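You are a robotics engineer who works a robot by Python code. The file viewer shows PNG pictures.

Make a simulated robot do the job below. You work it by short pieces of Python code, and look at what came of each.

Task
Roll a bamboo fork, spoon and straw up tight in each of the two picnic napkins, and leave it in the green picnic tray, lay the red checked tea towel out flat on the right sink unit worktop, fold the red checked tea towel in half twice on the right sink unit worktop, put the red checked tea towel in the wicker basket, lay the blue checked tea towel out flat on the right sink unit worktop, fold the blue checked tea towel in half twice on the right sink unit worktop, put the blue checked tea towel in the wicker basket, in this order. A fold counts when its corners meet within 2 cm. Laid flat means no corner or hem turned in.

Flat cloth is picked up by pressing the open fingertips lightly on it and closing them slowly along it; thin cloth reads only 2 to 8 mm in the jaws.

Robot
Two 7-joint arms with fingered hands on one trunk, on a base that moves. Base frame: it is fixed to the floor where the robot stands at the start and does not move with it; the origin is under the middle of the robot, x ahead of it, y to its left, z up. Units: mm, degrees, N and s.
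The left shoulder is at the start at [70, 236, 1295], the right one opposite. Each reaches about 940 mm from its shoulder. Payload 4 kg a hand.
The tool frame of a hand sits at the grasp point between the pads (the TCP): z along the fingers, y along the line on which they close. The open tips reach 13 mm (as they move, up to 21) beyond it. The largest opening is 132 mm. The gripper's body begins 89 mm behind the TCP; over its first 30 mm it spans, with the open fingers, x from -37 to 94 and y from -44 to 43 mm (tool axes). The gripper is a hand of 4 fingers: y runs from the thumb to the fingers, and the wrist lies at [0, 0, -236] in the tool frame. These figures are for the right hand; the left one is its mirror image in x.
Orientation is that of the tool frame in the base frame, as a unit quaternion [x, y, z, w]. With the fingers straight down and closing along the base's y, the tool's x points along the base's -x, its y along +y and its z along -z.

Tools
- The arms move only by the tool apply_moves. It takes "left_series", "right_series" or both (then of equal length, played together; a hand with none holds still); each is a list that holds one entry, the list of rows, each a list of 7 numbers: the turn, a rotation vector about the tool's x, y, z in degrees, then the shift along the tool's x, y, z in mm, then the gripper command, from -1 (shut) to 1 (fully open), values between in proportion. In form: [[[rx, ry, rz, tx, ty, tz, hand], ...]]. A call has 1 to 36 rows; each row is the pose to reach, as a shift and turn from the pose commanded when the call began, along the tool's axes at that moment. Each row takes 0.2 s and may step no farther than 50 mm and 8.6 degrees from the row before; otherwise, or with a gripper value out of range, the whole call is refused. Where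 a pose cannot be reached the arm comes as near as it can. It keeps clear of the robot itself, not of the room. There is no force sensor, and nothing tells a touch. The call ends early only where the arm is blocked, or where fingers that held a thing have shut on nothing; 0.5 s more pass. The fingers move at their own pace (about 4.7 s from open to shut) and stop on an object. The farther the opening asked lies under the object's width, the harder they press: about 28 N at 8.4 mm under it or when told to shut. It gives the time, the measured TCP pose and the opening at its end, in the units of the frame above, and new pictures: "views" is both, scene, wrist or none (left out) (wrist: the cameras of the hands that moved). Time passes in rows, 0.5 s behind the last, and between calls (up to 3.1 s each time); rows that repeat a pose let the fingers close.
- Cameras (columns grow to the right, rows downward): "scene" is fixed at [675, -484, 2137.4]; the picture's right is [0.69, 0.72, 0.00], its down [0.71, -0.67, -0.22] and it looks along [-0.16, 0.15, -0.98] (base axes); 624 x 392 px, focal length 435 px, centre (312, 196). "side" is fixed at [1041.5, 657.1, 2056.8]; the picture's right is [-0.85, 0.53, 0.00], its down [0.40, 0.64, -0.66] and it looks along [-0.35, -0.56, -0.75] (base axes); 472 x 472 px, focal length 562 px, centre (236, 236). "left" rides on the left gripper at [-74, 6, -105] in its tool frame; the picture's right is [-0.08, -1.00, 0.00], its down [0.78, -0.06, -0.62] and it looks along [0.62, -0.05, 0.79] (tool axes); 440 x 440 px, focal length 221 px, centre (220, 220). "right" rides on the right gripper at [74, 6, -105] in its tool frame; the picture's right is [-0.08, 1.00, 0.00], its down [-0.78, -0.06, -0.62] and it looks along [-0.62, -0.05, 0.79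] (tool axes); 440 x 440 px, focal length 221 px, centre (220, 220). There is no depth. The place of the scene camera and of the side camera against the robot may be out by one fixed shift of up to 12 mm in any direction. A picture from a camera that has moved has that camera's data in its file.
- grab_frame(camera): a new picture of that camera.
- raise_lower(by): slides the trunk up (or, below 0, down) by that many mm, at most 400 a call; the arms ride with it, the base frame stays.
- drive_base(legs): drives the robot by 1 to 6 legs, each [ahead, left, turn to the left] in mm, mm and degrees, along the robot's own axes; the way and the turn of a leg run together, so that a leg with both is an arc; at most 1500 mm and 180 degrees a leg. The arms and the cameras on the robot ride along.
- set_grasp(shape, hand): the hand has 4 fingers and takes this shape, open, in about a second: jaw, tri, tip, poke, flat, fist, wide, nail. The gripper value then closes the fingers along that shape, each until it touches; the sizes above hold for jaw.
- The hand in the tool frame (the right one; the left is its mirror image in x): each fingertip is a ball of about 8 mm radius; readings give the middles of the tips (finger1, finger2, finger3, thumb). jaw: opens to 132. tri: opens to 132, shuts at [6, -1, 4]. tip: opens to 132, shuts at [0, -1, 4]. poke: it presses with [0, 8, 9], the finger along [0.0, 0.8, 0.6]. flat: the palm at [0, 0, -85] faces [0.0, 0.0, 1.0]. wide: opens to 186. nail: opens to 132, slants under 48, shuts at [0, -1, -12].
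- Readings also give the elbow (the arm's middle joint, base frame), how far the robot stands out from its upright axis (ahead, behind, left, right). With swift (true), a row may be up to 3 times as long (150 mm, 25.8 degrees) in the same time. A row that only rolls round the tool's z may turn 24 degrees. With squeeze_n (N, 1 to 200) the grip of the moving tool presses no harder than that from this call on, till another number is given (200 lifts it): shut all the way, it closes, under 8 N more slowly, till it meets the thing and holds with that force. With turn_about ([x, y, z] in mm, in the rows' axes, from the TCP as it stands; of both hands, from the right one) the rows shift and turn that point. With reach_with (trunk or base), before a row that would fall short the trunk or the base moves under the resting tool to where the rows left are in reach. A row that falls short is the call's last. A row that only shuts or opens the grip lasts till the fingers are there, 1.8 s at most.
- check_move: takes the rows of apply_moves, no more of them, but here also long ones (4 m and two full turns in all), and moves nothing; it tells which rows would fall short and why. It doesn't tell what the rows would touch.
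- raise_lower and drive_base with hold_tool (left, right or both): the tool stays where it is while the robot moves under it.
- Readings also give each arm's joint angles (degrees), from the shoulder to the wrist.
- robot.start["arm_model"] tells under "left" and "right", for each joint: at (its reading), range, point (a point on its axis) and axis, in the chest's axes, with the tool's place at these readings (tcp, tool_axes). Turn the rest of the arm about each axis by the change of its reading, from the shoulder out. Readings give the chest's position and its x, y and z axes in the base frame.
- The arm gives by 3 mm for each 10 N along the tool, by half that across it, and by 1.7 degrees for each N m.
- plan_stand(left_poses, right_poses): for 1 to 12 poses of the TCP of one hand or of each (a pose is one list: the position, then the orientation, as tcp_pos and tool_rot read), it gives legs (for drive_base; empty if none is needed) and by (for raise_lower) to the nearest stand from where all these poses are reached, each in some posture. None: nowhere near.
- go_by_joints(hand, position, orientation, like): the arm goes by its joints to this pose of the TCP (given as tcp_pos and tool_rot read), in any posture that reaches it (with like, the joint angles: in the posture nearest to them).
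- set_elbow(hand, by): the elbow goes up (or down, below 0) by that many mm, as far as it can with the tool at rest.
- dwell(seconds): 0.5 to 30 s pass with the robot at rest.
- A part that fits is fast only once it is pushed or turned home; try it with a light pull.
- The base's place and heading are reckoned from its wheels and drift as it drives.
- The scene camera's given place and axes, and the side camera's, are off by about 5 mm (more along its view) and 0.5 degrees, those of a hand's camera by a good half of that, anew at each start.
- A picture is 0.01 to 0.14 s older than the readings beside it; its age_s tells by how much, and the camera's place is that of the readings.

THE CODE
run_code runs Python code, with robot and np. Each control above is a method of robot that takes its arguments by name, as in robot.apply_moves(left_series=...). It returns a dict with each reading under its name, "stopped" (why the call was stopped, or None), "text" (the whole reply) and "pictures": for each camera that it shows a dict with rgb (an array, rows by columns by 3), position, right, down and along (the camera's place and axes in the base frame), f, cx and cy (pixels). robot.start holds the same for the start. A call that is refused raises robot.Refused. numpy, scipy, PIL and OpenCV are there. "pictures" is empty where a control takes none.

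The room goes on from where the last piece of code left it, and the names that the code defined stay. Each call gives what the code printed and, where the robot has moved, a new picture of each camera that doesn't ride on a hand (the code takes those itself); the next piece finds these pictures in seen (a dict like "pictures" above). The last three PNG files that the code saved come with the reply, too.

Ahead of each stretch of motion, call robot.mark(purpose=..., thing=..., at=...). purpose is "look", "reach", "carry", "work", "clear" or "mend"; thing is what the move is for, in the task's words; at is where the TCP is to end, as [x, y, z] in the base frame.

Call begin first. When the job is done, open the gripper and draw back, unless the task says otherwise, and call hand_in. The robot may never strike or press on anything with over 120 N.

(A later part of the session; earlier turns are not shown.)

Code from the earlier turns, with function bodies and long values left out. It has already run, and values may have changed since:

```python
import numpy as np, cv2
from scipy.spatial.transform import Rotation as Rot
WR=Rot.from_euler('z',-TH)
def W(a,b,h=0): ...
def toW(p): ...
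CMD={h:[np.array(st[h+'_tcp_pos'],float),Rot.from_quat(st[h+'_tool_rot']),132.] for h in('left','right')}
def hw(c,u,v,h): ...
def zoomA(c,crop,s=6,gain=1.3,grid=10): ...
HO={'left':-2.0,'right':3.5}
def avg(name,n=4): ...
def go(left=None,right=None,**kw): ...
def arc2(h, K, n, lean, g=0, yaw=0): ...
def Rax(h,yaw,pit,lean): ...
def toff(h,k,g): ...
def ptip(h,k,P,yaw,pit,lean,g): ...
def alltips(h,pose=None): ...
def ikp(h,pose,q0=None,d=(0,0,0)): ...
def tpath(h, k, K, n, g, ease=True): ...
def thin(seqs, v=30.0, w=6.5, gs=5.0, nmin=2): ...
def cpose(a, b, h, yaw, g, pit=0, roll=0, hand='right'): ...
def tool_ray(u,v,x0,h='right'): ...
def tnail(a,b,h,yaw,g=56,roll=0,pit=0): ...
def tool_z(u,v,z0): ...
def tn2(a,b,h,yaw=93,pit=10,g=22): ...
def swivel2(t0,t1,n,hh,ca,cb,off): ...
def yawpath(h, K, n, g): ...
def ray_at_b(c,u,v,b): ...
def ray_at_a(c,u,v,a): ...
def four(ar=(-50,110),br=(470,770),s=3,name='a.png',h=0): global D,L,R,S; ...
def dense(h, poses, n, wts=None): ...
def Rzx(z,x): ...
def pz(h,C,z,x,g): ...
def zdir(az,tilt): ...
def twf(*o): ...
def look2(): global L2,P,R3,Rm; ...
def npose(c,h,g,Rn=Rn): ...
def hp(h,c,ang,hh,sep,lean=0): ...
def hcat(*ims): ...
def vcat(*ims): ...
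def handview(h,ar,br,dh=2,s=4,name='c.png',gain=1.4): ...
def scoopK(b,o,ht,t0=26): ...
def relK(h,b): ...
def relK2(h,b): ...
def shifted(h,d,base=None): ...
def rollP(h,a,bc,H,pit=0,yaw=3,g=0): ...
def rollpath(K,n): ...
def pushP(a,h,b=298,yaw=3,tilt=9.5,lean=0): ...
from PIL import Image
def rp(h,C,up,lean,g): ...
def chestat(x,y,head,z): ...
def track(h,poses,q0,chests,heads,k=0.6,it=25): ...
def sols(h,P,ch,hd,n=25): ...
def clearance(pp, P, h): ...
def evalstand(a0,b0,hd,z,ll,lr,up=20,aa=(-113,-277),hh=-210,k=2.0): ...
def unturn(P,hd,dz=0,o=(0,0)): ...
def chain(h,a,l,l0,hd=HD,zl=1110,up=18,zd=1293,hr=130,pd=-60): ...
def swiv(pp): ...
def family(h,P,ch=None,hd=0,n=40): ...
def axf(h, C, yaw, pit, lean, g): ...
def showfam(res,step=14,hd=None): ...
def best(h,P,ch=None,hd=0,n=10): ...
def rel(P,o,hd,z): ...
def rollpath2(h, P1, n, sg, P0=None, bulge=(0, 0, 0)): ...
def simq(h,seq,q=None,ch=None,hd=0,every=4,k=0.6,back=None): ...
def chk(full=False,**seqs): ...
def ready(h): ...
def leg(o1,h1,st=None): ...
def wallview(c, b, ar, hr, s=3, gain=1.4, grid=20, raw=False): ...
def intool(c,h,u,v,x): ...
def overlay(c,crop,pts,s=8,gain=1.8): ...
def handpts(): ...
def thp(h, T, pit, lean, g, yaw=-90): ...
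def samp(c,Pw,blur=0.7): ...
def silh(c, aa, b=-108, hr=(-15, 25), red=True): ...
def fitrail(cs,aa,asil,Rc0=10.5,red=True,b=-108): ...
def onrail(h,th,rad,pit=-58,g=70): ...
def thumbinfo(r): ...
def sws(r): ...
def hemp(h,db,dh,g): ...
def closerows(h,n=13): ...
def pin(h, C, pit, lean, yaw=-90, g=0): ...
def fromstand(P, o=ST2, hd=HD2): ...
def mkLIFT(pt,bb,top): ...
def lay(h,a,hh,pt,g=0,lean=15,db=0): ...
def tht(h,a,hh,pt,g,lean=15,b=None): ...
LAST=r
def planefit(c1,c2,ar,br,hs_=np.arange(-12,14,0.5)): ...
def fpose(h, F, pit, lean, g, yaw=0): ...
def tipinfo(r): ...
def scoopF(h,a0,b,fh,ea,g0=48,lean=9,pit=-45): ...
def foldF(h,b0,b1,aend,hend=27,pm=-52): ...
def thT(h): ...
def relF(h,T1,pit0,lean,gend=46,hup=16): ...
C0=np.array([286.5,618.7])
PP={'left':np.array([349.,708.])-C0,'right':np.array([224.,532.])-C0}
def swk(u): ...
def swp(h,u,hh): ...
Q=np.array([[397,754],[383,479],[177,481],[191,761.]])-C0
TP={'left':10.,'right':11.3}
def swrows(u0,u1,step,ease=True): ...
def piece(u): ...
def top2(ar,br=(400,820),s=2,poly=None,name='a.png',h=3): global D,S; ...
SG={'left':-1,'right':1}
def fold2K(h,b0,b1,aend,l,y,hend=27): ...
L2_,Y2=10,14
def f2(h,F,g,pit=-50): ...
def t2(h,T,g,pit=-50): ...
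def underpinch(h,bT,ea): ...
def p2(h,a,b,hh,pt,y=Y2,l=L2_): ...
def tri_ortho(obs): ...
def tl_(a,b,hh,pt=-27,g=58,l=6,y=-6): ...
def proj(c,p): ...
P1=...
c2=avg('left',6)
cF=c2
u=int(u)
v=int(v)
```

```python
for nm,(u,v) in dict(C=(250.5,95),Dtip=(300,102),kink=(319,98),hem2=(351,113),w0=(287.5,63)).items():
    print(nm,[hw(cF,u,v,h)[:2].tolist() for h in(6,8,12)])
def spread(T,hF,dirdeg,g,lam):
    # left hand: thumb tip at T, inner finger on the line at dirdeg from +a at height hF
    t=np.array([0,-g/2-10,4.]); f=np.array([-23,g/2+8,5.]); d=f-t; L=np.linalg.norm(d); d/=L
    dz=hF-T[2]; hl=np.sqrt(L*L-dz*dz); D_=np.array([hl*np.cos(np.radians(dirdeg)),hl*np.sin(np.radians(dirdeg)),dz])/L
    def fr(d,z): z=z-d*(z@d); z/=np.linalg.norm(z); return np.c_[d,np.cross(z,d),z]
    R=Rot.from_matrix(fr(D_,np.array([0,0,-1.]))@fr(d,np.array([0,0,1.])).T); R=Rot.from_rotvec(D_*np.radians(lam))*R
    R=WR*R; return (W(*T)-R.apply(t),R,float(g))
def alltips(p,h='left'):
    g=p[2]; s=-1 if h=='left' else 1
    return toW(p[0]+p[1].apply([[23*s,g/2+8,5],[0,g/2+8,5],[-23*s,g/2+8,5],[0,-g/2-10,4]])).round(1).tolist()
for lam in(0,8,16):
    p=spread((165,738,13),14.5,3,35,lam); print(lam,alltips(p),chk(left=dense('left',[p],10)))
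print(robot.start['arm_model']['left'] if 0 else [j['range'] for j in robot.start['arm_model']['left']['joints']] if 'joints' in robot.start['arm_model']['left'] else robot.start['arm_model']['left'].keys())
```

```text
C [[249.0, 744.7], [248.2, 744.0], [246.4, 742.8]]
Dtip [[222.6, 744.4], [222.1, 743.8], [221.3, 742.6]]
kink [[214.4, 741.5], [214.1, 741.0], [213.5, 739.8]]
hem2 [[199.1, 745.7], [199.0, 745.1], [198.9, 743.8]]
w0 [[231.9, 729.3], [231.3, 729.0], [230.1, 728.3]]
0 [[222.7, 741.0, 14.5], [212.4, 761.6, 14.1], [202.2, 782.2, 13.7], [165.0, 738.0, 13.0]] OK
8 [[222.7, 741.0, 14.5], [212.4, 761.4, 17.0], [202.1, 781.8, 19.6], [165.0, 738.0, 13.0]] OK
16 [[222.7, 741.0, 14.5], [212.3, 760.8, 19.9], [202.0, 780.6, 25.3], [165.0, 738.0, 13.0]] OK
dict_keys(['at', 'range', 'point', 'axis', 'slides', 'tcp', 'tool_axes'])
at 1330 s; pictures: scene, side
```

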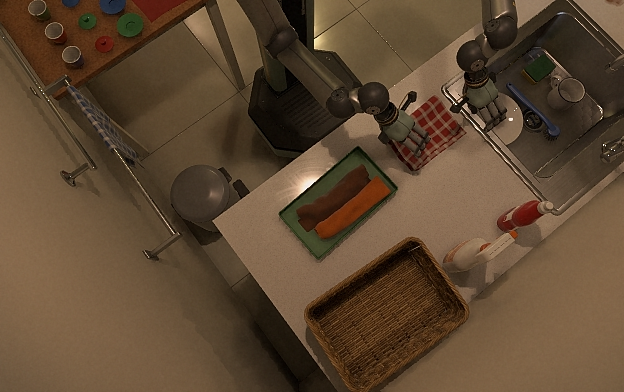

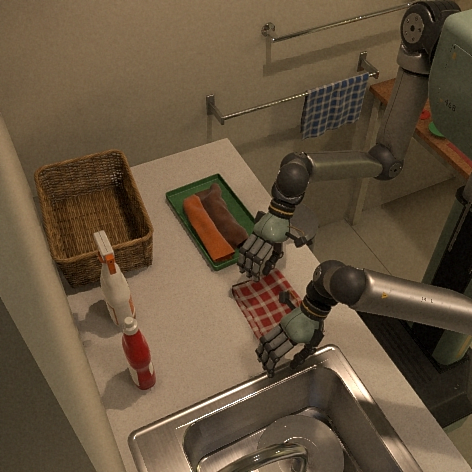

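```python
robot.mark(purpose='mend',thing='red checked tea towel',at=list(W(200,750,17)))
def sp(dz=0,g=35,T=(163,738,12.3),hF=13.8,dr=4.5): return spread((T[0],T[1],T[2]+dz),hF+dz,dr,g,8)
P=dense('left',[sp(22),sp(10)],10); print(alltips(P[-1]), min(np.array(alltips(p))[:,2].min() for p in P))
r=go(left=P)
c2=avg('left',4); cG=c2; tipinfo(r)
u,v=proj(cG,W(220,742,9)); u=int(u); v=int(v); print(u,v)
Image.fromarray(zoomA(c2,(u-70,v-60,u+120,v+70),8,1.5)).save('b.png')
```

```text
[[220.6, 742.5, 23.8], [209.8, 762.7, 26.3], [198.9, 782.8, 28.9], [163.0, 738.0, 22.3]] 22.3
left W [186.6 749.8  30.2] err [-0.5 -0.4  1.3] rot err [ 0.1  0.2 -0.2] gap 36.7 jaw
   tips [[-24.3, 25.7, 5.6], [0.3, 25.8, 5.6], [23.4, 25.1, 4.7], [-0.3, -27.2, 3.3]] tip h [24.3 27.1 30.6 24.3]
   q [77.8, 14.9, -96.9, 66.7, -81.8, -13.4, 171.8] elbow [427.0, 351.9, 1323.9]
t 1332.9 chest [-3.8, 106.1, 1400.6] stopped None
left [[220.9, 741.4, 24.3], [209.3, 762.9, 27.1], [197.7, 782.6, 30.6], [162.9, 737.3, 24.3]] gap 36.7 
    tool [[-24.3, 25.7, 5.6], [0.3, 25.8, 5.6], [23.4, 25.1, 4.7], [-0.3, -27.2, 3.3]] err [-0.5 -0.4  1.3]
right [[207.1, 594.3, 90.2], [214.5, 573.3, 86.5], [222.0, 550.4, 84.4], [162.7, 559.0, 52.0]] gap 44.4 
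    tool [[23.3, 30.7, 6.1], [0.7, 30.4, 6.5], [-23.5, 30.6, 5.1], [-0.3, -33.4, 3.9]] err [ 0.1  0.2 -0.1]
183 151
at 1333 s; pictures: scene, side, b.png
```

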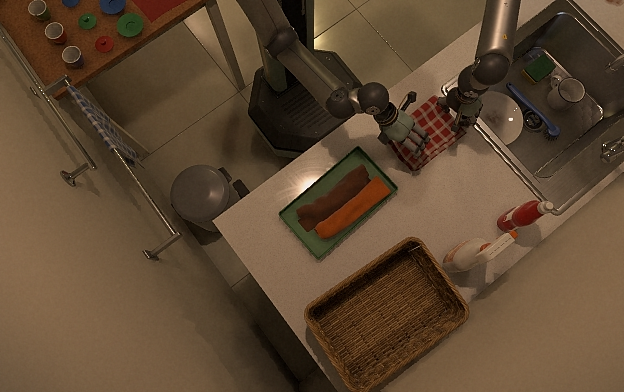

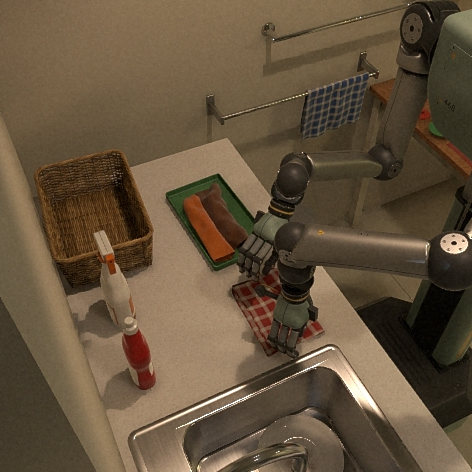

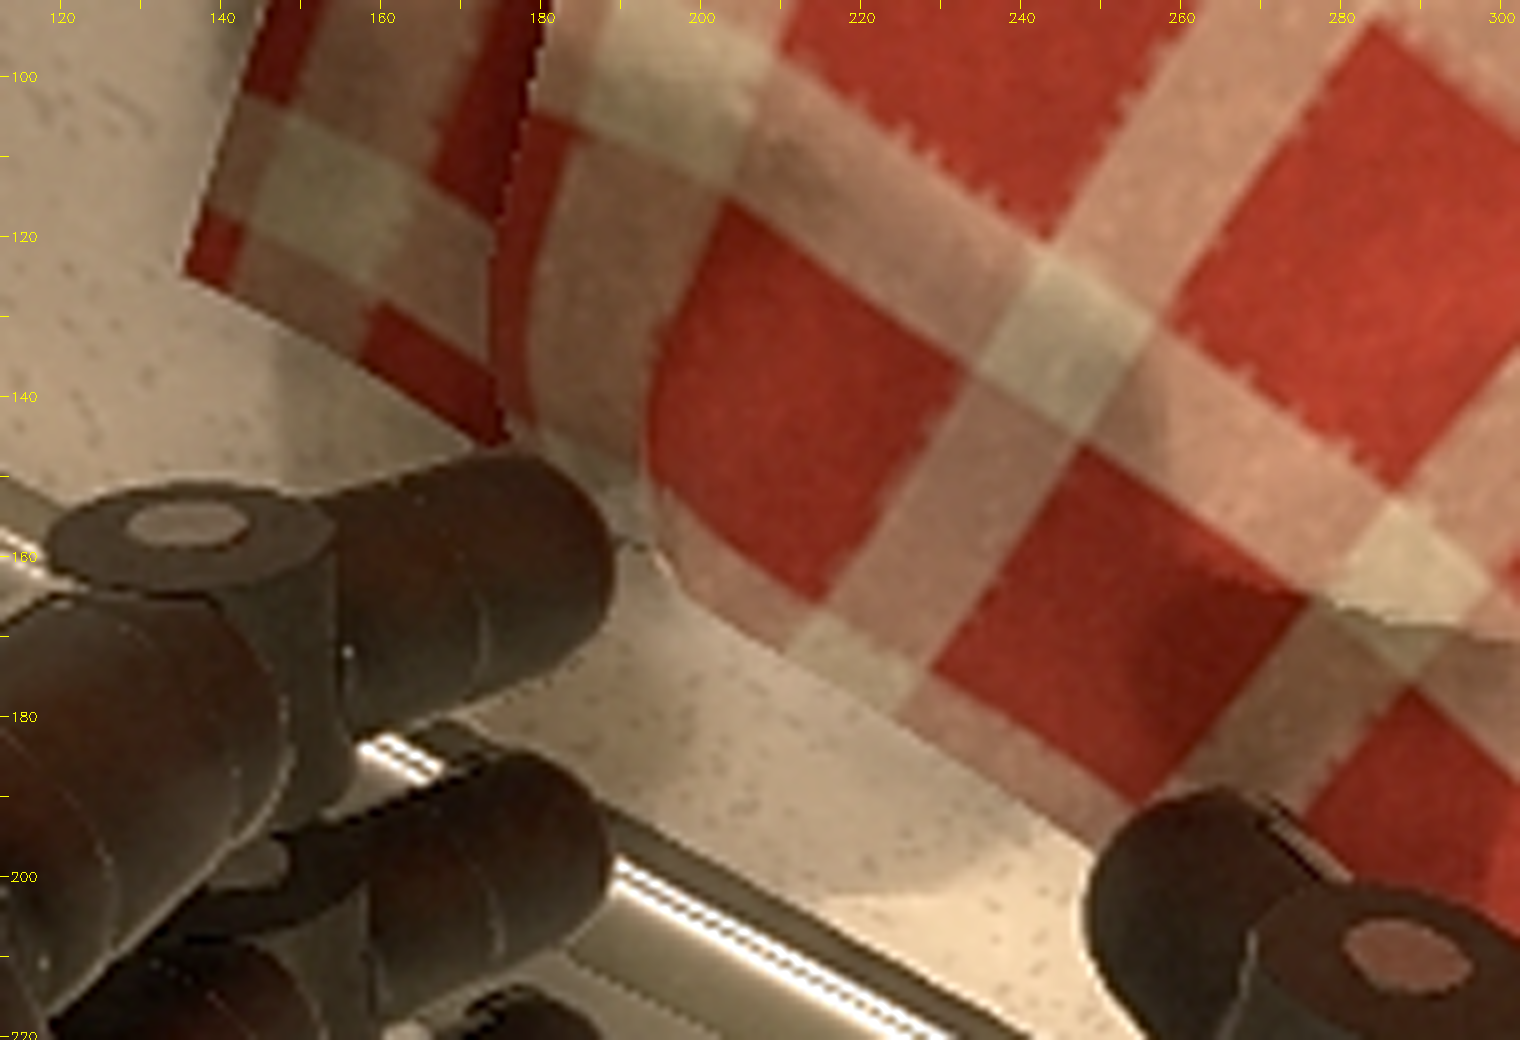

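```python
print(toW(cG['position']).round(1))
print('finger',hw(cG,175,162.5,24.3),'thumb',hw(cG,262.5,203.5,24.3))
for nm,(u,v) in dict(C=(135.5,124.5),Dedge=(175,142),kink=(194,159),hem2=(210.5,172.5),w0=(174,125),s1=(193,148)).items():
    print(nm,[hw(cG,u,v,h)[:2].tolist() for h in(6,8,12)])
for nm,p,q in [('C',(135.5,124.5),(250.5,95)),('sq2',(215.5,166),(354,100)),('crest',(194,150),(318,85.5)),('kink',(194,159),(319.5,97)),('Cx',(160,128),(275,85))]:
    print(nm,twf((cG,*p),(cF,*q)))
print(robot.start['arm_model']['left']['range'])
```

```text
[224.4 672.6 125.3]
finger [221.6 740.9  24.3] thumb [167.8 735.1  24.3]
C [[249.1, 744.6], [248.7, 743.4], [247.9, 741.0]]
Dedge [[226.5, 741.0], [226.5, 739.9], [226.4, 737.6]]
kink [[212.4, 744.2], [212.6, 743.0], [213.0, 740.6]]
hem2 [[199.4, 746.4], [199.9, 745.1], [200.7, 742.7]]
w0 [[231.0, 732.4], [230.9, 731.4], [230.6, 729.4]]
s1 [[216.2, 738.2], [216.3, 737.1], [216.6, 734.9]]
C (array([249.2, 744.7,   5.7]), [0.0, 0.0])
sq2 (array([199.7, 739.9,   7.4]), [0.2, 0.2])
crest (array([215.4, 735.3,  12.3]), [0.3, 0.3])
kink (array([213.1, 738.9,  14.6]), [0.2, 0.2])
Cx (array([236.8, 739. ,   4.8]), [0.1, 0.1])
[[-66.0, 170.0], [-23.0, 147.0], [-147.0, 147.0], [2.0, 144.0], [-84.0, 84.0], [-115.0, 115.0], [-172.0, 172.0]]
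at 1333 s; pictures: none, as the robot has not moved
```

```python
def sp2(dz=0,g=35): return sp(dz,g,T=(163,737,10.3),hF=13.0,dr=5.3)
P=[sp2(7),sp2(3),sp2(0.5),sp2(0),sp2(0)]
r=go(left=P); tipinfo(r)
c2=avg('left',4)
Image.fromarray(zoomA(c2,(113,91,303,221),8,1.5)).save('b.png')
```

```text
left W [185.4 748.9  19.1] err [-1.4 -0.5  1.7] rot err [ 0.5 -0.1  0.1] gap 35.0 jaw
   tips [[-24.3, 25.7, 5.6], [0.2, 24.6, 5.2], [23.4, 25.1, 4.7], [0.4, -27.1, 4.1]] tip h [13.8 16.6 19.5 12.2]
   q [76.6, 15.2, -97.0, 67.2, -80.2, -14.9, 172.4] elbow [426.1, 354.1, 1317.0]
t 1334.0 chest [-4.2, 106.1, 1400.7] stopped None
left [[219.9, 740.8, 13.8], [207.0, 761.5, 16.6], [196.2, 781.8, 19.5], [161.7, 737.0, 12.2]] gap 35.0 
    tool [[-24.3, 25.7, 5.6], [0.2, 24.6, 5.2], [23.4, 25.1, 4.7], [0.4, -27.1, 4.1]] err [-1.4 -0.5  1.7]
right [[206.9, 594.6, 90.3], [214.4, 573.6, 86.7], [221.9, 550.6, 84.5], [162.6, 559.3, 52.1]] gap 44.4 
    tool [[23.3, 30.7, 6.1], [0.7, 30.4, 6.5], [-23.5, 30.6, 5.1], [-0.3, -33.4, 3.9]] err [-0.   0.5  0. ]
at 1334 s; pictures: scene, side, b.png
```

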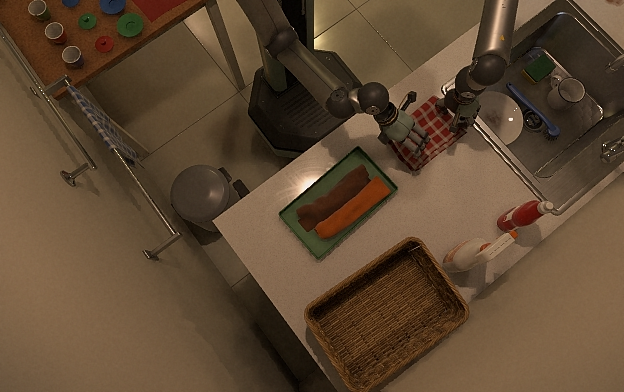

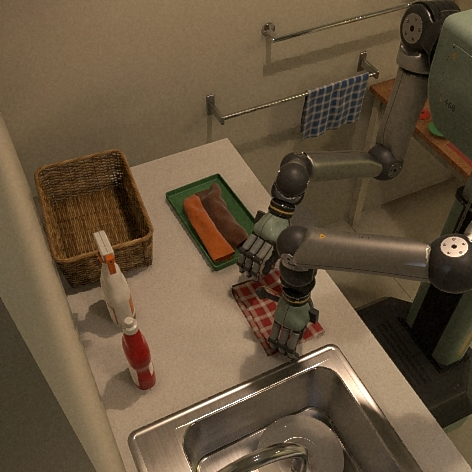

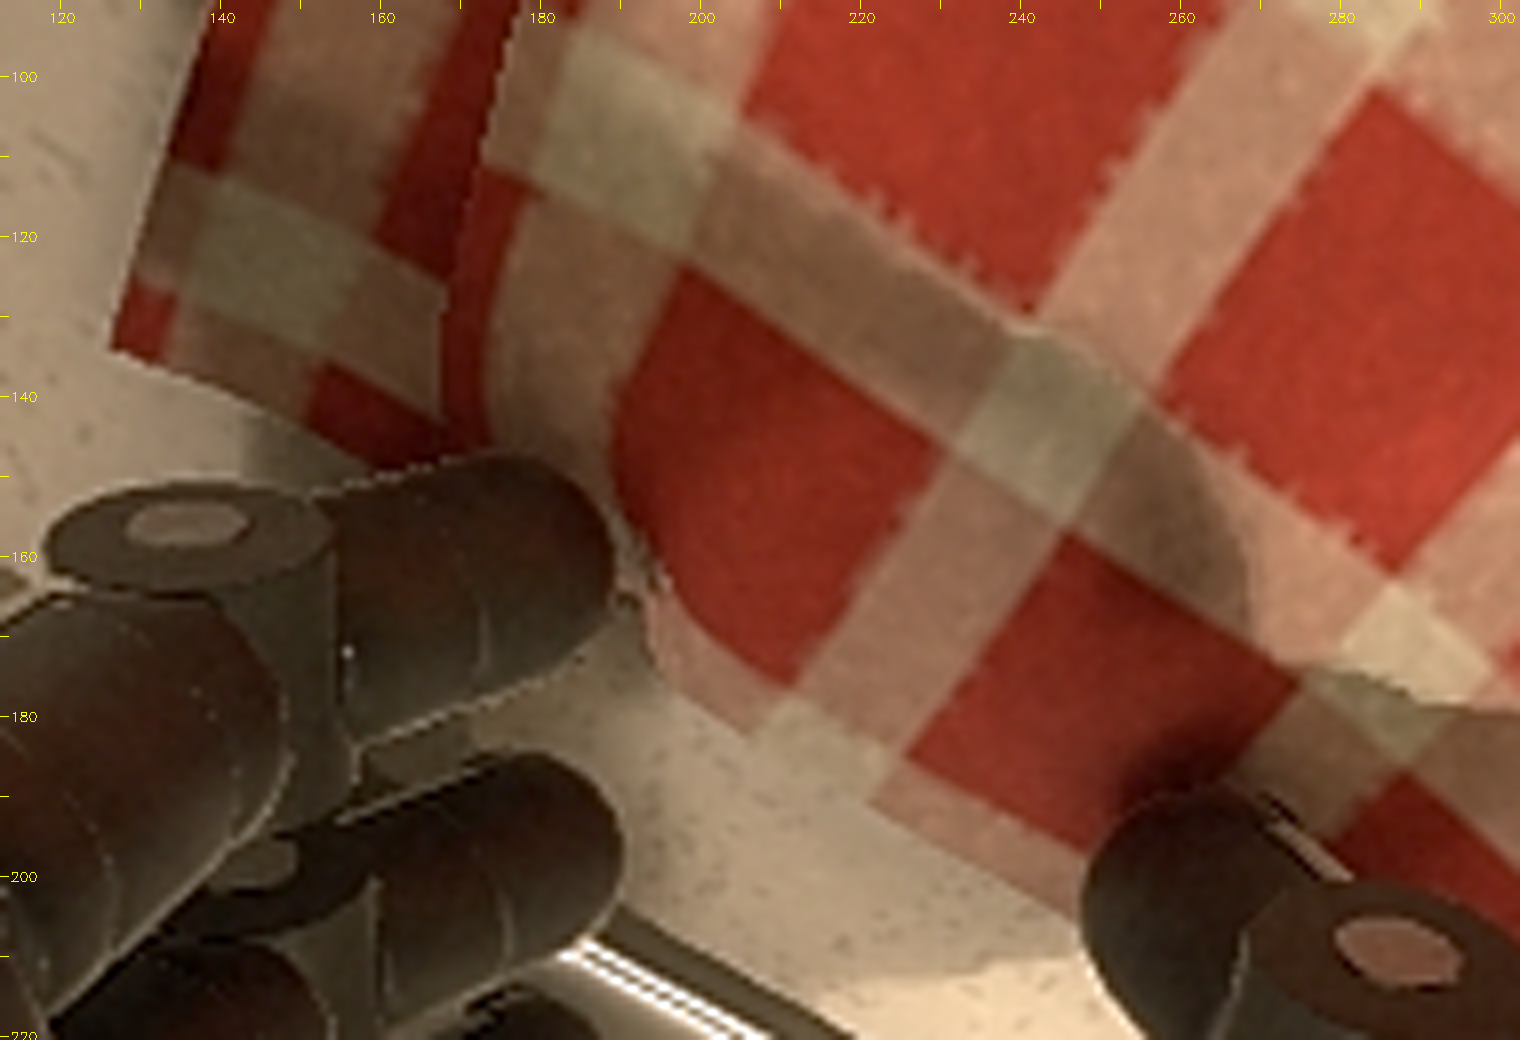

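```python
def sp3(g): return sp(0,g,T=(163,737,10.0),hF=12.0,dr=5.3)
P=[sp3(35)]+[sp3(g) for g in(38,38,41,41,44,44,47,47,50,50)]
r=go(left=P); tipinfo(r)
c2=avg('left',4)
Image.fromarray(zoomA(c2,(113,91,303,221),8,1.5)).save('b.png')
```

```text
left W [194.  749.6  18.8] err [-0.8 -0.9  1.9] rot err [ 0.2 -0.1 -0. ] gap 51.5 jaw
   tips [[-22.9, 32.7, 4.8], [-0.1, 32.9, 5.3], [23.3, 33.4, 5.2], [0.2, -36.0, 3.8]] tip h [14.  16.2 19.1 12.2]
   q [77.1, 13.6, -97.8, 62.9, -79.9, -12.6, 165.2] elbow [426.9, 344.7, 1320.1]
t 1336.3 chest [-4.0, 106.0, 1400.7] stopped None
left [[233.3, 742.7, 14.0], [224.1, 763.5, 16.2], [215.0, 784.9, 19.1], [161.2, 735.8, 12.2]] gap 51.5 
    tool [[-22.9, 32.7, 4.8], [-0.1, 32.9, 5.3], [23.3, 33.4, 5.2], [0.2, -36.0, 3.8]] err [-0.8 -0.9  1.9]
right [[207.1, 594.4, 90.1], [214.6, 573.4, 86.5], [222.1, 550.5, 84.3], [162.9, 559.1, 51.9]] gap 44.4 
    tool [[23.3, 30.7, 6.1], [0.7, 30.4, 6.5], [-23.5, 30.6, 5.1], [-0.3, -33.4, 3.9]] err [ 0.2  0.3 -0.2]
at 1336 s; pictures: scene, side, b.png
```

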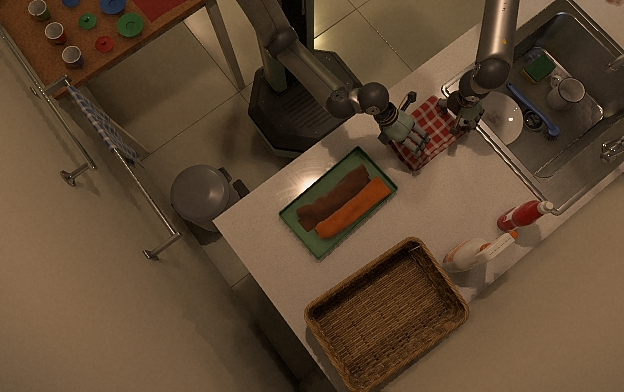

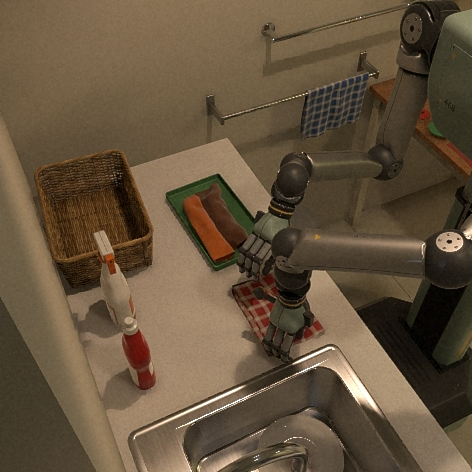

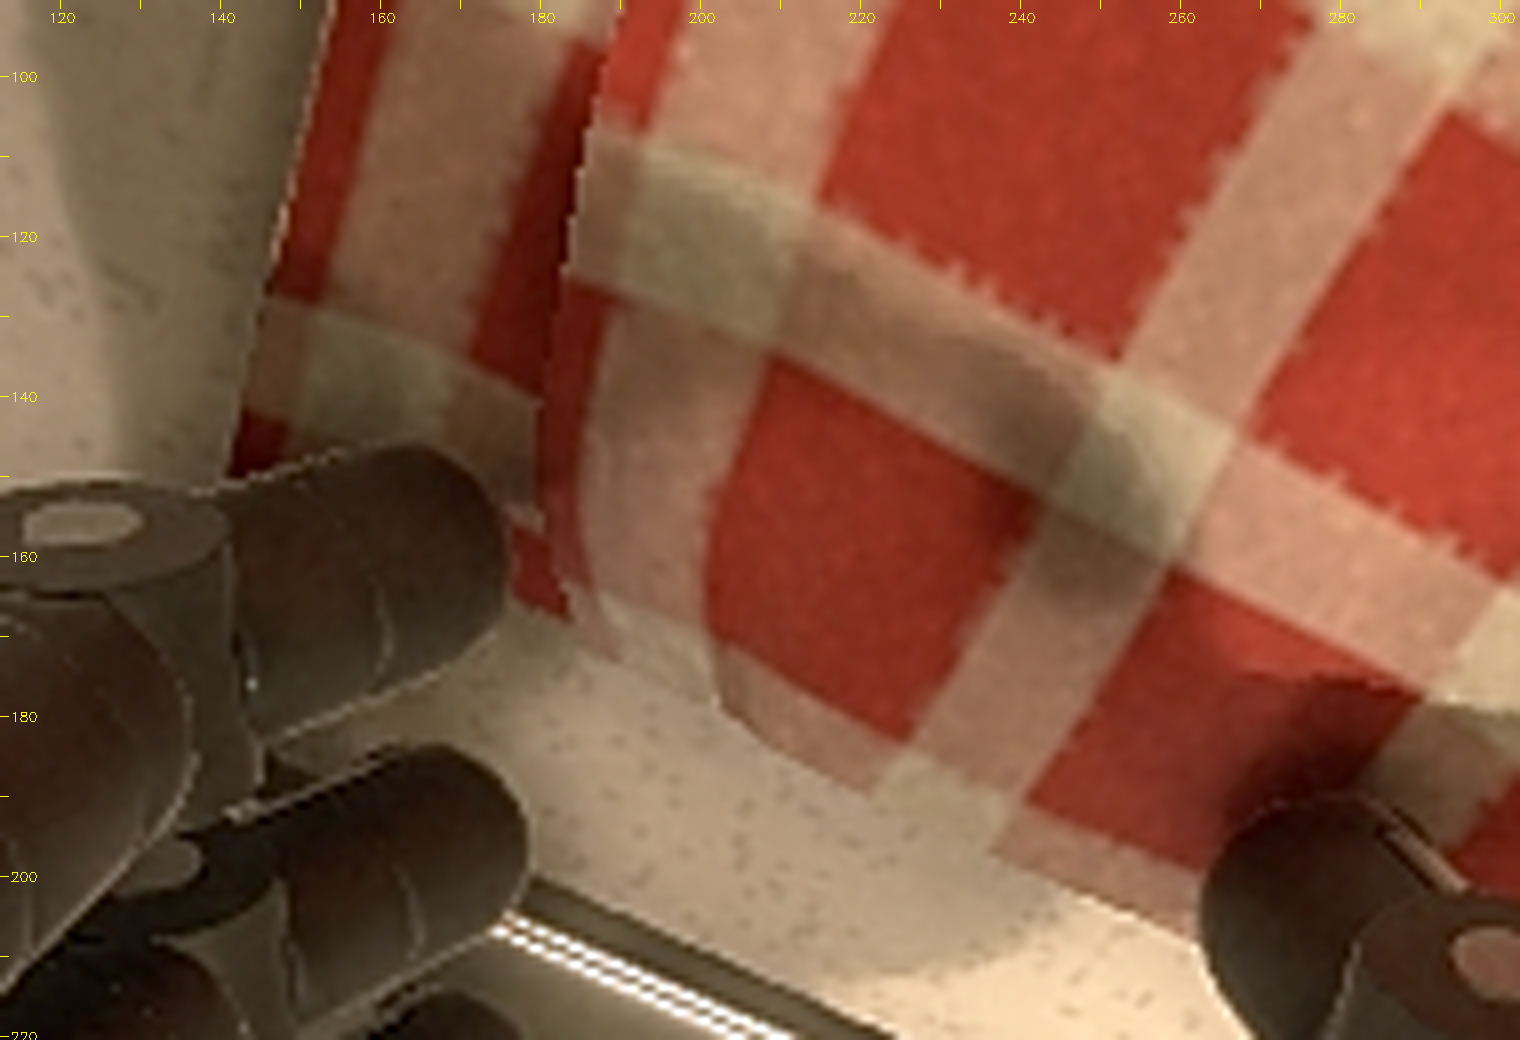

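```python
cH=c2
for nm,(u,v) in dict(C=(140,153),Dtip=(187,172.5),kink=(202,178),hem2=(221.5,189.5),w0=(180,148)).items():
    print(nm,[hw(cH,u,v,h)[:2].tolist() for h in(6,8,12)])
def sp4(g,hF,hT=10.0): return sp(0,g,T=(163,737,hT),hF=hF,dr=5.3)
P=[sp4(50,15.5),sp4(47,18),sp4(42,18.5),sp4(38,18.5),sp4(36,18),sp4(36,16),sp4(36,13),sp4(36,10.5,9.5),sp4(36,9,9.3)]
r=go(left=P); tipinfo(r)
c2=avg('left',4)
Image.fromarray(zoomA(c2,(113,91,303,221),8,1.5)).save('b.png')
```

```text
C [[246.8, 747.1], [246.4, 745.7], [245.7, 742.8]]
Dtip [[219.8, 745.0], [219.9, 743.6], [220.2, 740.8]]
kink [[210.8, 743.8], [211.1, 742.4], [211.7, 739.7]]
hem2 [[197.2, 745.0], [197.8, 743.6], [198.9, 740.8]]
w0 [[228.7, 733.0], [228.7, 731.8], [228.6, 729.5]]
left W [187.4 748.8  17.7] err [-0.2 -0.7  2.6] rot err [ 0.1 -0.2 -0. ] gap 31.0 jaw
   tips [[-23.4, 21.9, 4.7], [0.5, 22.9, 4.9], [23.0, 23.0, 4.9], [-0.1, -24.2, 3.3]] tip h [11.7 14.4 17.1 12.9]
   q [73.1, 13.5, -89.8, 60.5, -84.3, -17.8, 166.4] elbow [420.8, 345.1, 1302.0]
t 1338.6 chest [-4.6, 106.1, 1401.7] stopped None
left [[217.8, 739.4, 11.7], [207.3, 760.7, 14.4], [196.8, 780.4, 17.1], [166.2, 737.8, 12.9]] gap 31.0 
    tool [[-23.4, 21.9, 4.7], [0.5, 22.9, 4.9], [23.0, 23.0, 4.9], [-0.1, -24.2, 3.3]] err [-0.2 -0.7  2.6]
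right [[206.9, 594.5, 90.4], [214.4, 573.5, 86.8], [221.9, 550.5, 84.6], [162.7, 559.2, 52.2]] gap 44.4 
    tool [[23.3, 30.7, 6.1], [0.7, 30.4, 6.5], [-23.5, 30.6, 5.1], [-0.3, -33.4, 3.9]] err [0.  0.4 0.1]
at 1339 s; pictures: scene, side, b.png
```

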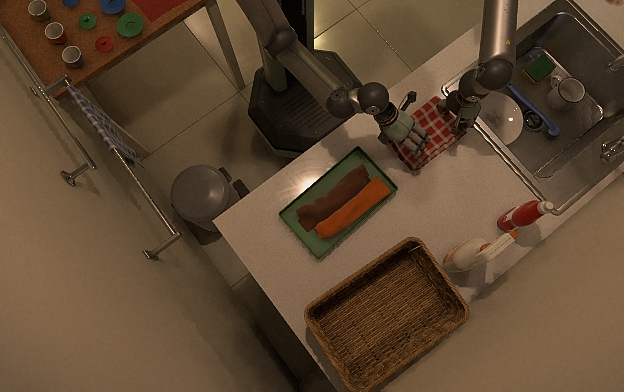

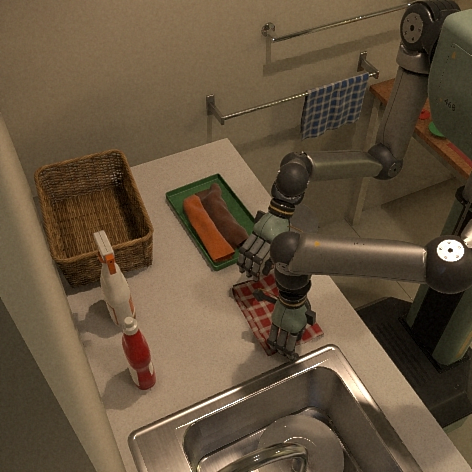

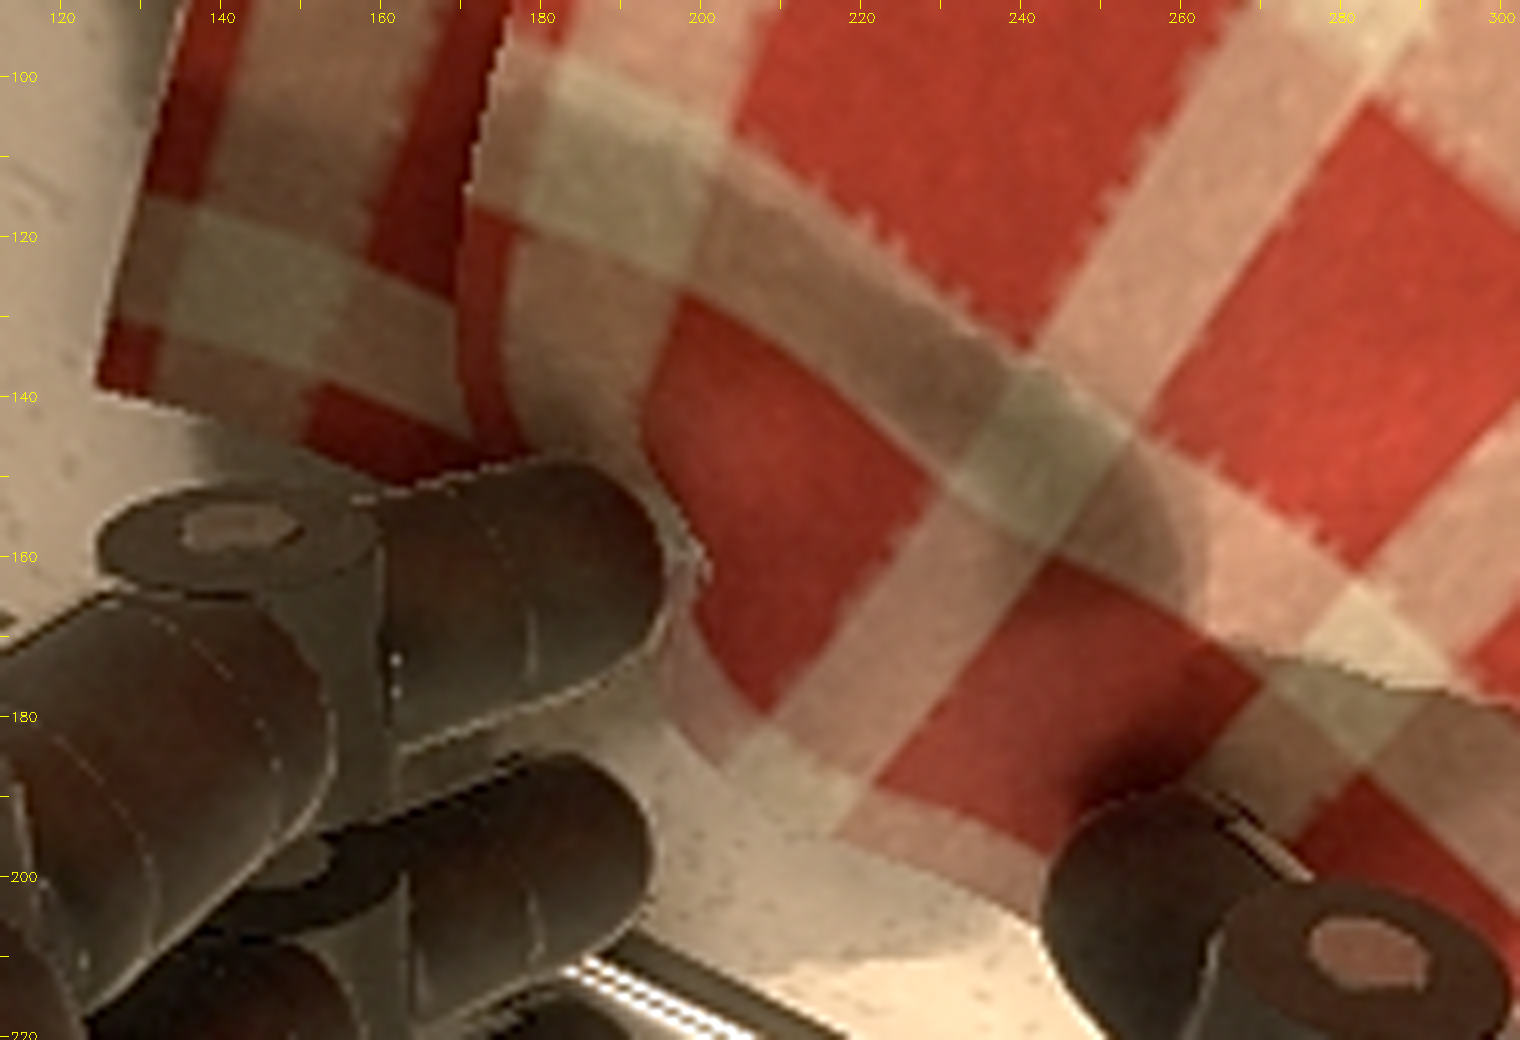

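```python
P=[sp4(g,8.7,9.0) for g in(39,39,42,42,45,45,48,48,51,51)]
r=go(left=P); tipinfo(r)
c2=avg('left',4)
Image.fromarray(zoomA(c2,(113,91,303,221),8,1.5)).save('b.png')
```

```text
left W [195.3 749.7  17.2] err [-0.3 -0.8  2.4] rot err [0.5 0.1 0. ] gap 50.6 jaw
   tips [[-23.5, 32.2, 6.1], [0.1, 31.4, 4.5], [23.6, 31.2, 5.6], [-0.6, -37.1, 4.6]] tip h [ 9.5 14.2 16.2 10.9]
   q [76.7, 11.8, -97.3, 58.4, -80.9, -10.8, 162.0] elbow [426.1, 334.1, 1317.9]
t 1341.0 chest [-4.4, 106.2, 1401.2] stopped None
left [[234.1, 742.1, 9.5], [223.9, 763.0, 14.2], [214.3, 784.3, 16.2], [161.5, 735.0, 10.9]] gap 50.6 
    tool [[-23.5, 32.2, 6.1], [0.1, 31.4, 4.5], [23.6, 31.2, 5.6], [-0.6, -37.1, 4.6]] err [-0.3 -0.8  2.4]
right [[206.9, 594.5, 90.4], [214.4, 573.5, 86.8], [221.9, 550.5, 84.6], [162.7, 559.2, 52.2]] gap 44.4 
    tool [[23.3, 30.7, 6.1], [0.7, 30.4, 6.5], [-23.5, 30.6, 5.1], [-0.3, -33.4, 3.9]] err [0.  0.4 0.1]
at 1341 s; pictures: scene, side, b.png
```

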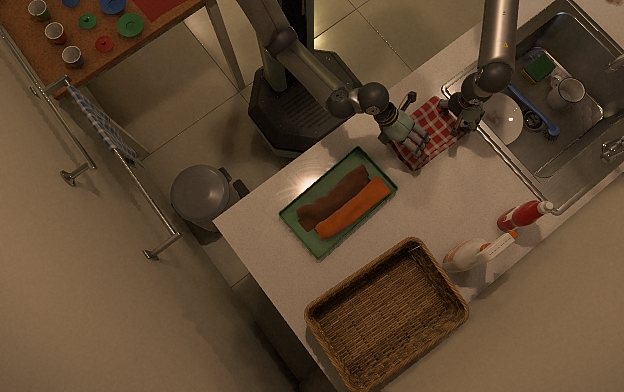

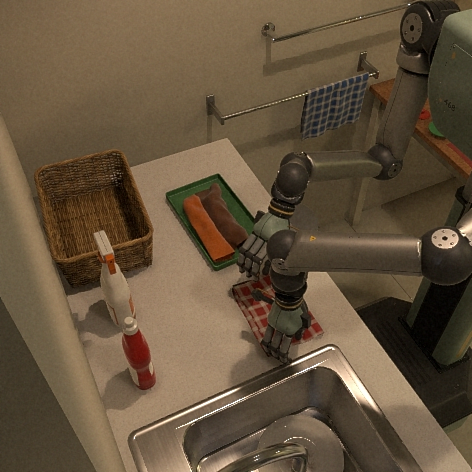

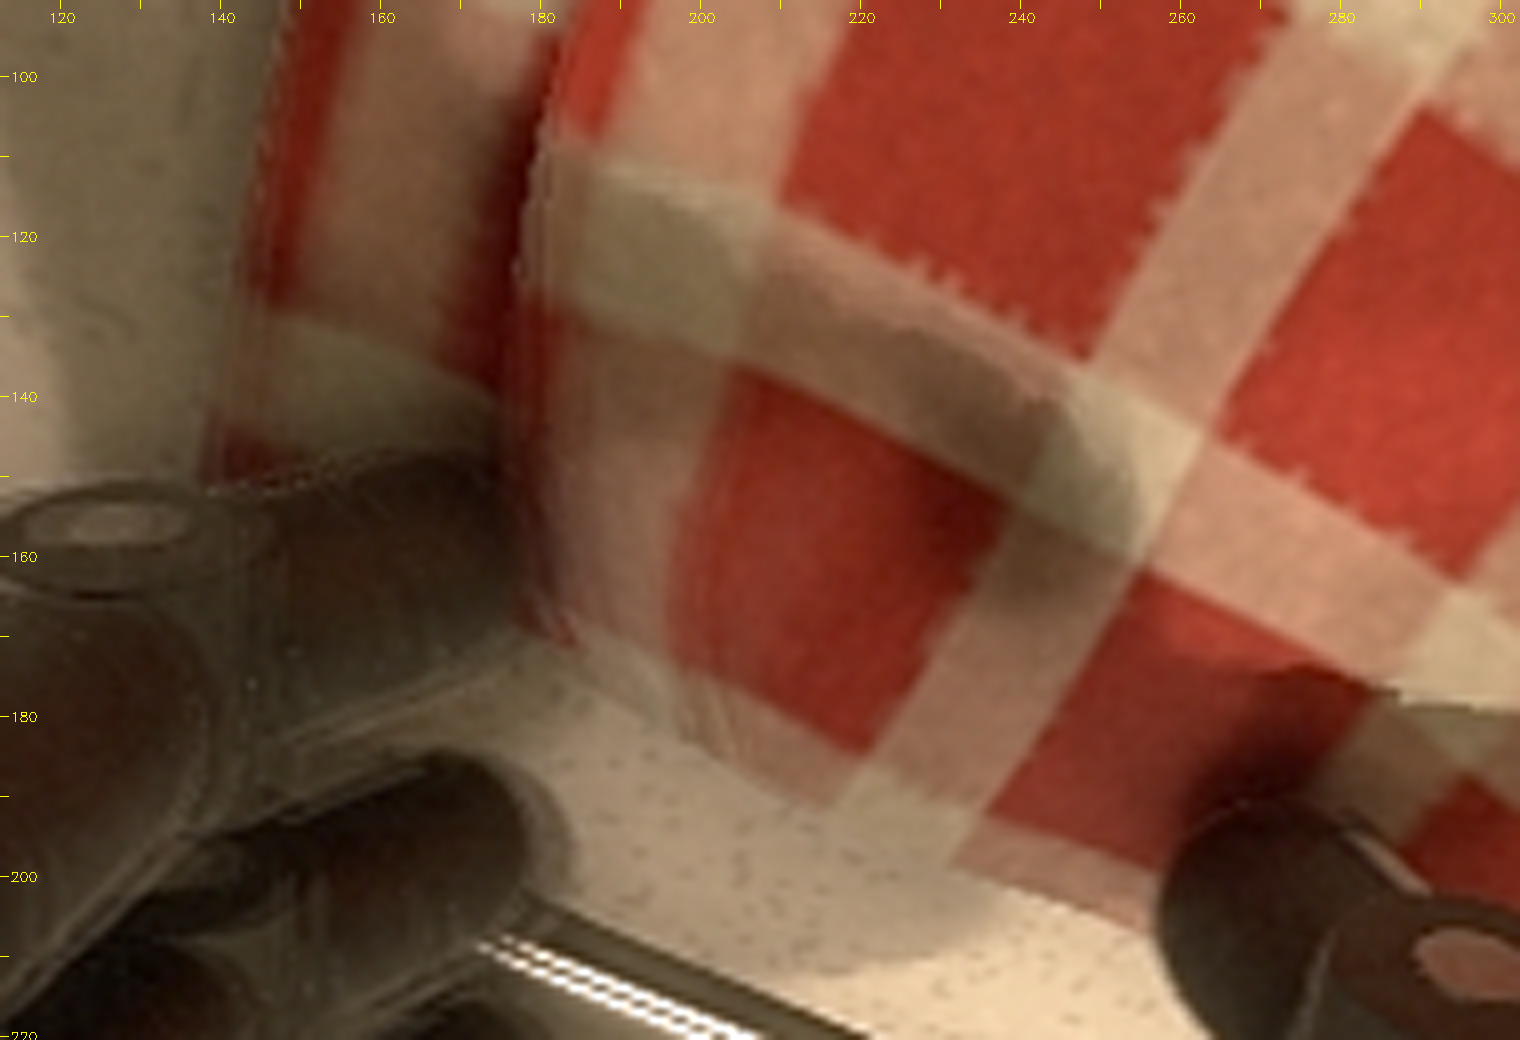

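```python
P=[sp4(54,14,14),sp4(57,21,21)]+dense('left',[sp4(57,21,21),spread((163,755,28),29,5.3,60,8)],3)[1:]
r=go(left=P); tipinfo(r)
c2=avg('left',4); cI=c2
Image.fromarray(zoomA(c2,(113,61,303,191),8,1.5)).save('b.png')
```

```text
left W [198.7 768.6  35.8] err [-1.4 -0.5  1.3] rot err [ 0.1 -0.2 -0.1] gap 59.6 jaw
   tips [[-23.6, 37.1, 4.8], [0.6, 37.9, 5.7], [23.3, 37.2, 5.9], [-0.3, -40.1, 2.7]] tip h [30.4 32.6 35.1 30.6]
   q [80.3, 15.5, -100.7, 64.5, -79.7, -8.5, 162.7] elbow [430.0, 355.9, 1337.9]
t 1342.7 chest [-3.9, 107.1, 1401.4] stopped None
left [[242.0, 761.1, 30.4], [233.7, 783.8, 32.6], [224.6, 804.5, 35.1], [161.6, 753.9, 30.6]] gap 59.6 
    tool [[-23.6, 37.1, 4.8], [0.6, 37.9, 5.7], [23.3, 37.2, 5.9], [-0.3, -40.1, 2.7]] err [-1.4 -0.5  1.3]
right [[207.3, 595.6, 90.6], [214.8, 574.6, 86.9], [222.3, 551.6, 84.8], [163.0, 560.2, 52.4]] gap 44.4 
    tool [[23.3, 30.7, 6.1], [0.7, 30.4, 6.5], [-23.5, 30.6, 5.1], [-0.3, -33.4, 3.9]] err [0.4 1.5 0.3]
at 1343 s; pictures: scene, side, b.png
```

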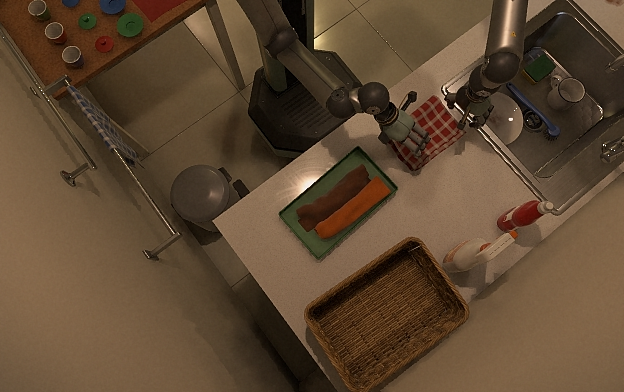

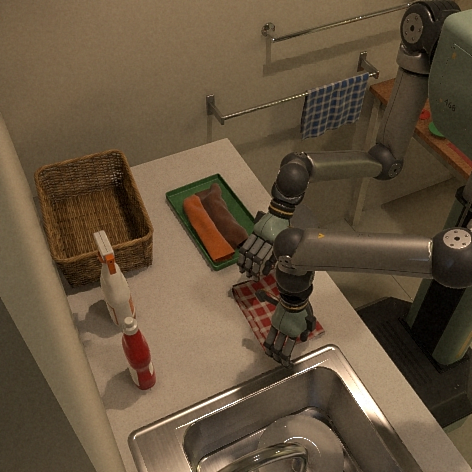

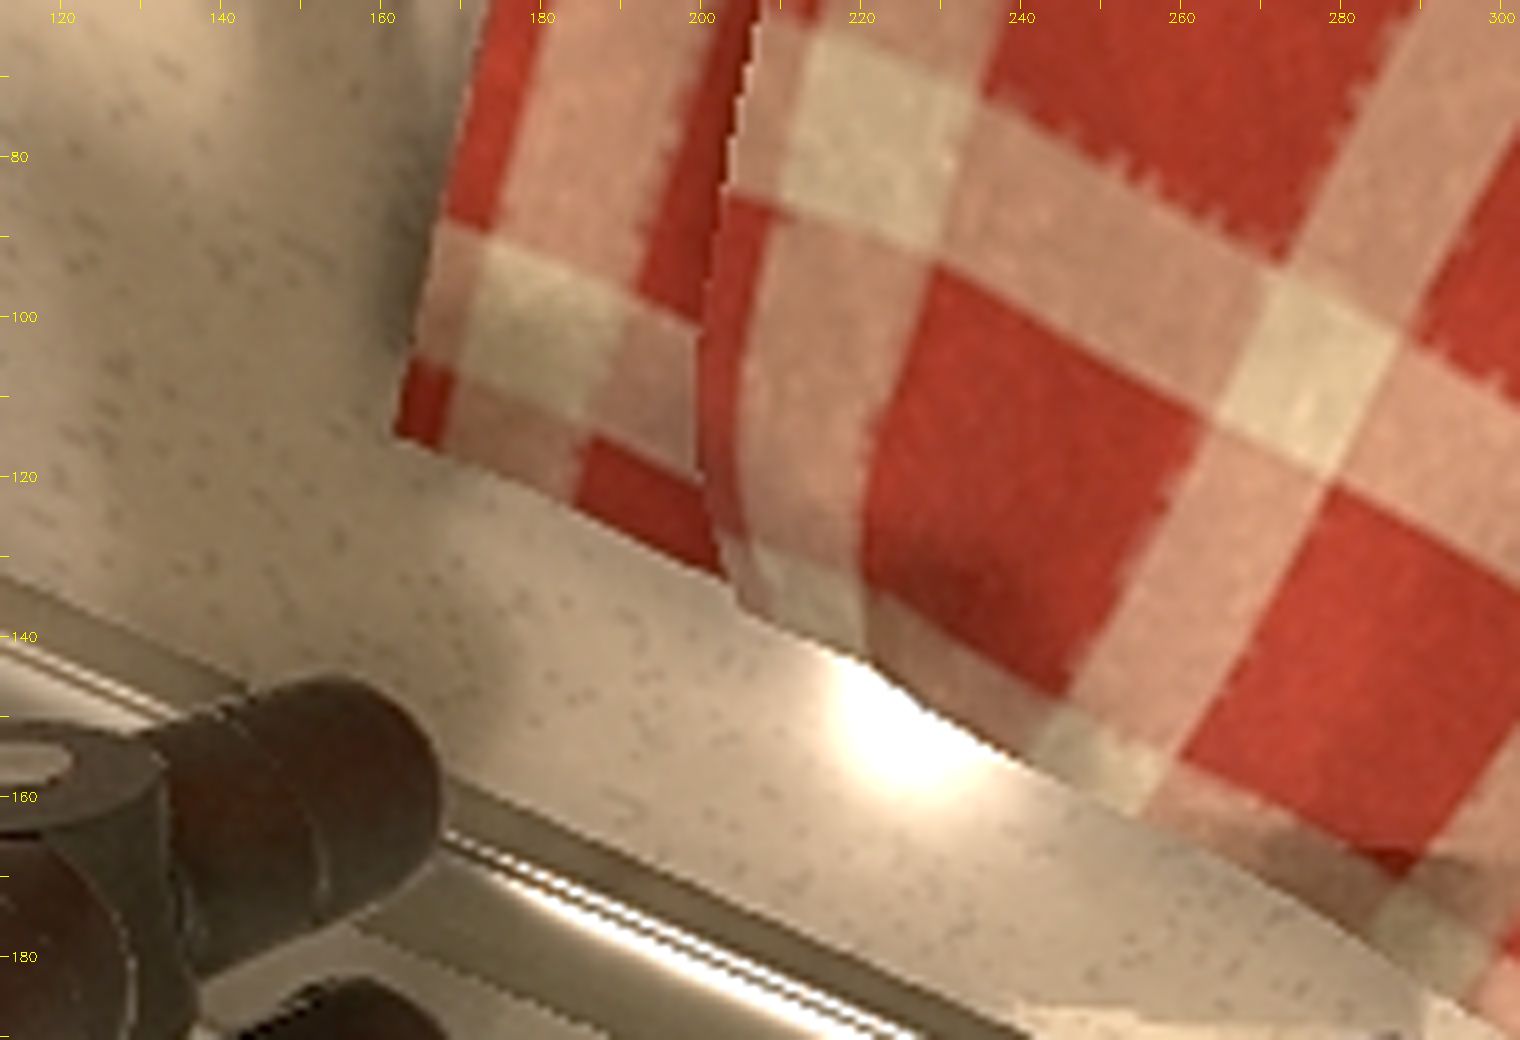

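```python
for nm,(u,v) in dict(C=(161.5,114.5),Dtip=(204.5,136.5)).items():
    print(nm,[hw(cI,u,v,h)[:2].tolist() for h in(6,8,12)])
print(PP,Q,TP,C0)
```

```text
C [[248.2, 746.4], [247.9, 745.4], [247.4, 743.6]]
Dtip [[222.3, 746.7], [222.5, 745.8], [222.7, 743.9]]
{'left': array([62.5, 89.3]), 'right': array([-62.5, -86.7])} [[ 110.5  135.3]
 [  96.5 -139.7]
 [-109.5 -137.7]
 [ -95.5  142.3]] {'left': 10.0, 'right': 11.3} [286.5 618.7]
at 1343 s; pictures: none, as the robot has not moved
```

```python
top2((60,290),(510,790),s=3,h=6)
print(L2_,Y2,HO,SG, CMD['left'][2],CMD['right'][2])
for h in('left','right'):
    print(h,alltips(f2(h,(4,700,15),4),h), alltips(t2(h,(-14,700,-32),56),h))
print(LAST['left_joint angles'],LAST['right_joint angles'],toW(LAST['left_elbow']),toW(LAST['right_elbow']))
```

```text
10 14 {'left': -2.0, 'right': 3.5} {'left': -1, 'right': 1} 60.0 46.0
left [[-4.4, 678.8, 17.6], [4.0, 700.0, 15.0], [12.4, 721.2, 12.4], [-10.4, 703.8, -1.2]] [[24.4, 666.9, 26.6], [32.8, 688.1, 24.1], [41.3, 709.4, 21.5], [-14.0, 700.0, -32.0]]
right [[-4.4, 721.2, 17.6], [4.0, 700.0, 15.0], [12.4, 678.8, 12.4], [-10.4, 696.2, -1.2]] [[24.4, 733.1, 26.6], [32.8, 711.9, 24.1], [41.3, 690.6, 21.5], [-14.0, 700.0, -32.0]]
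[80.3, 15.5, -100.7, 64.5, -79.7, -8.5, 162.7] [9.5, -8.5, -0.4, 103.7, -51.4, -77.1, 35.1] [  6.73963768 921.21028397 427.9       ] [-250.47653565  442.33082087  157.9       ]
at 1343 s; pictures: a.png
```

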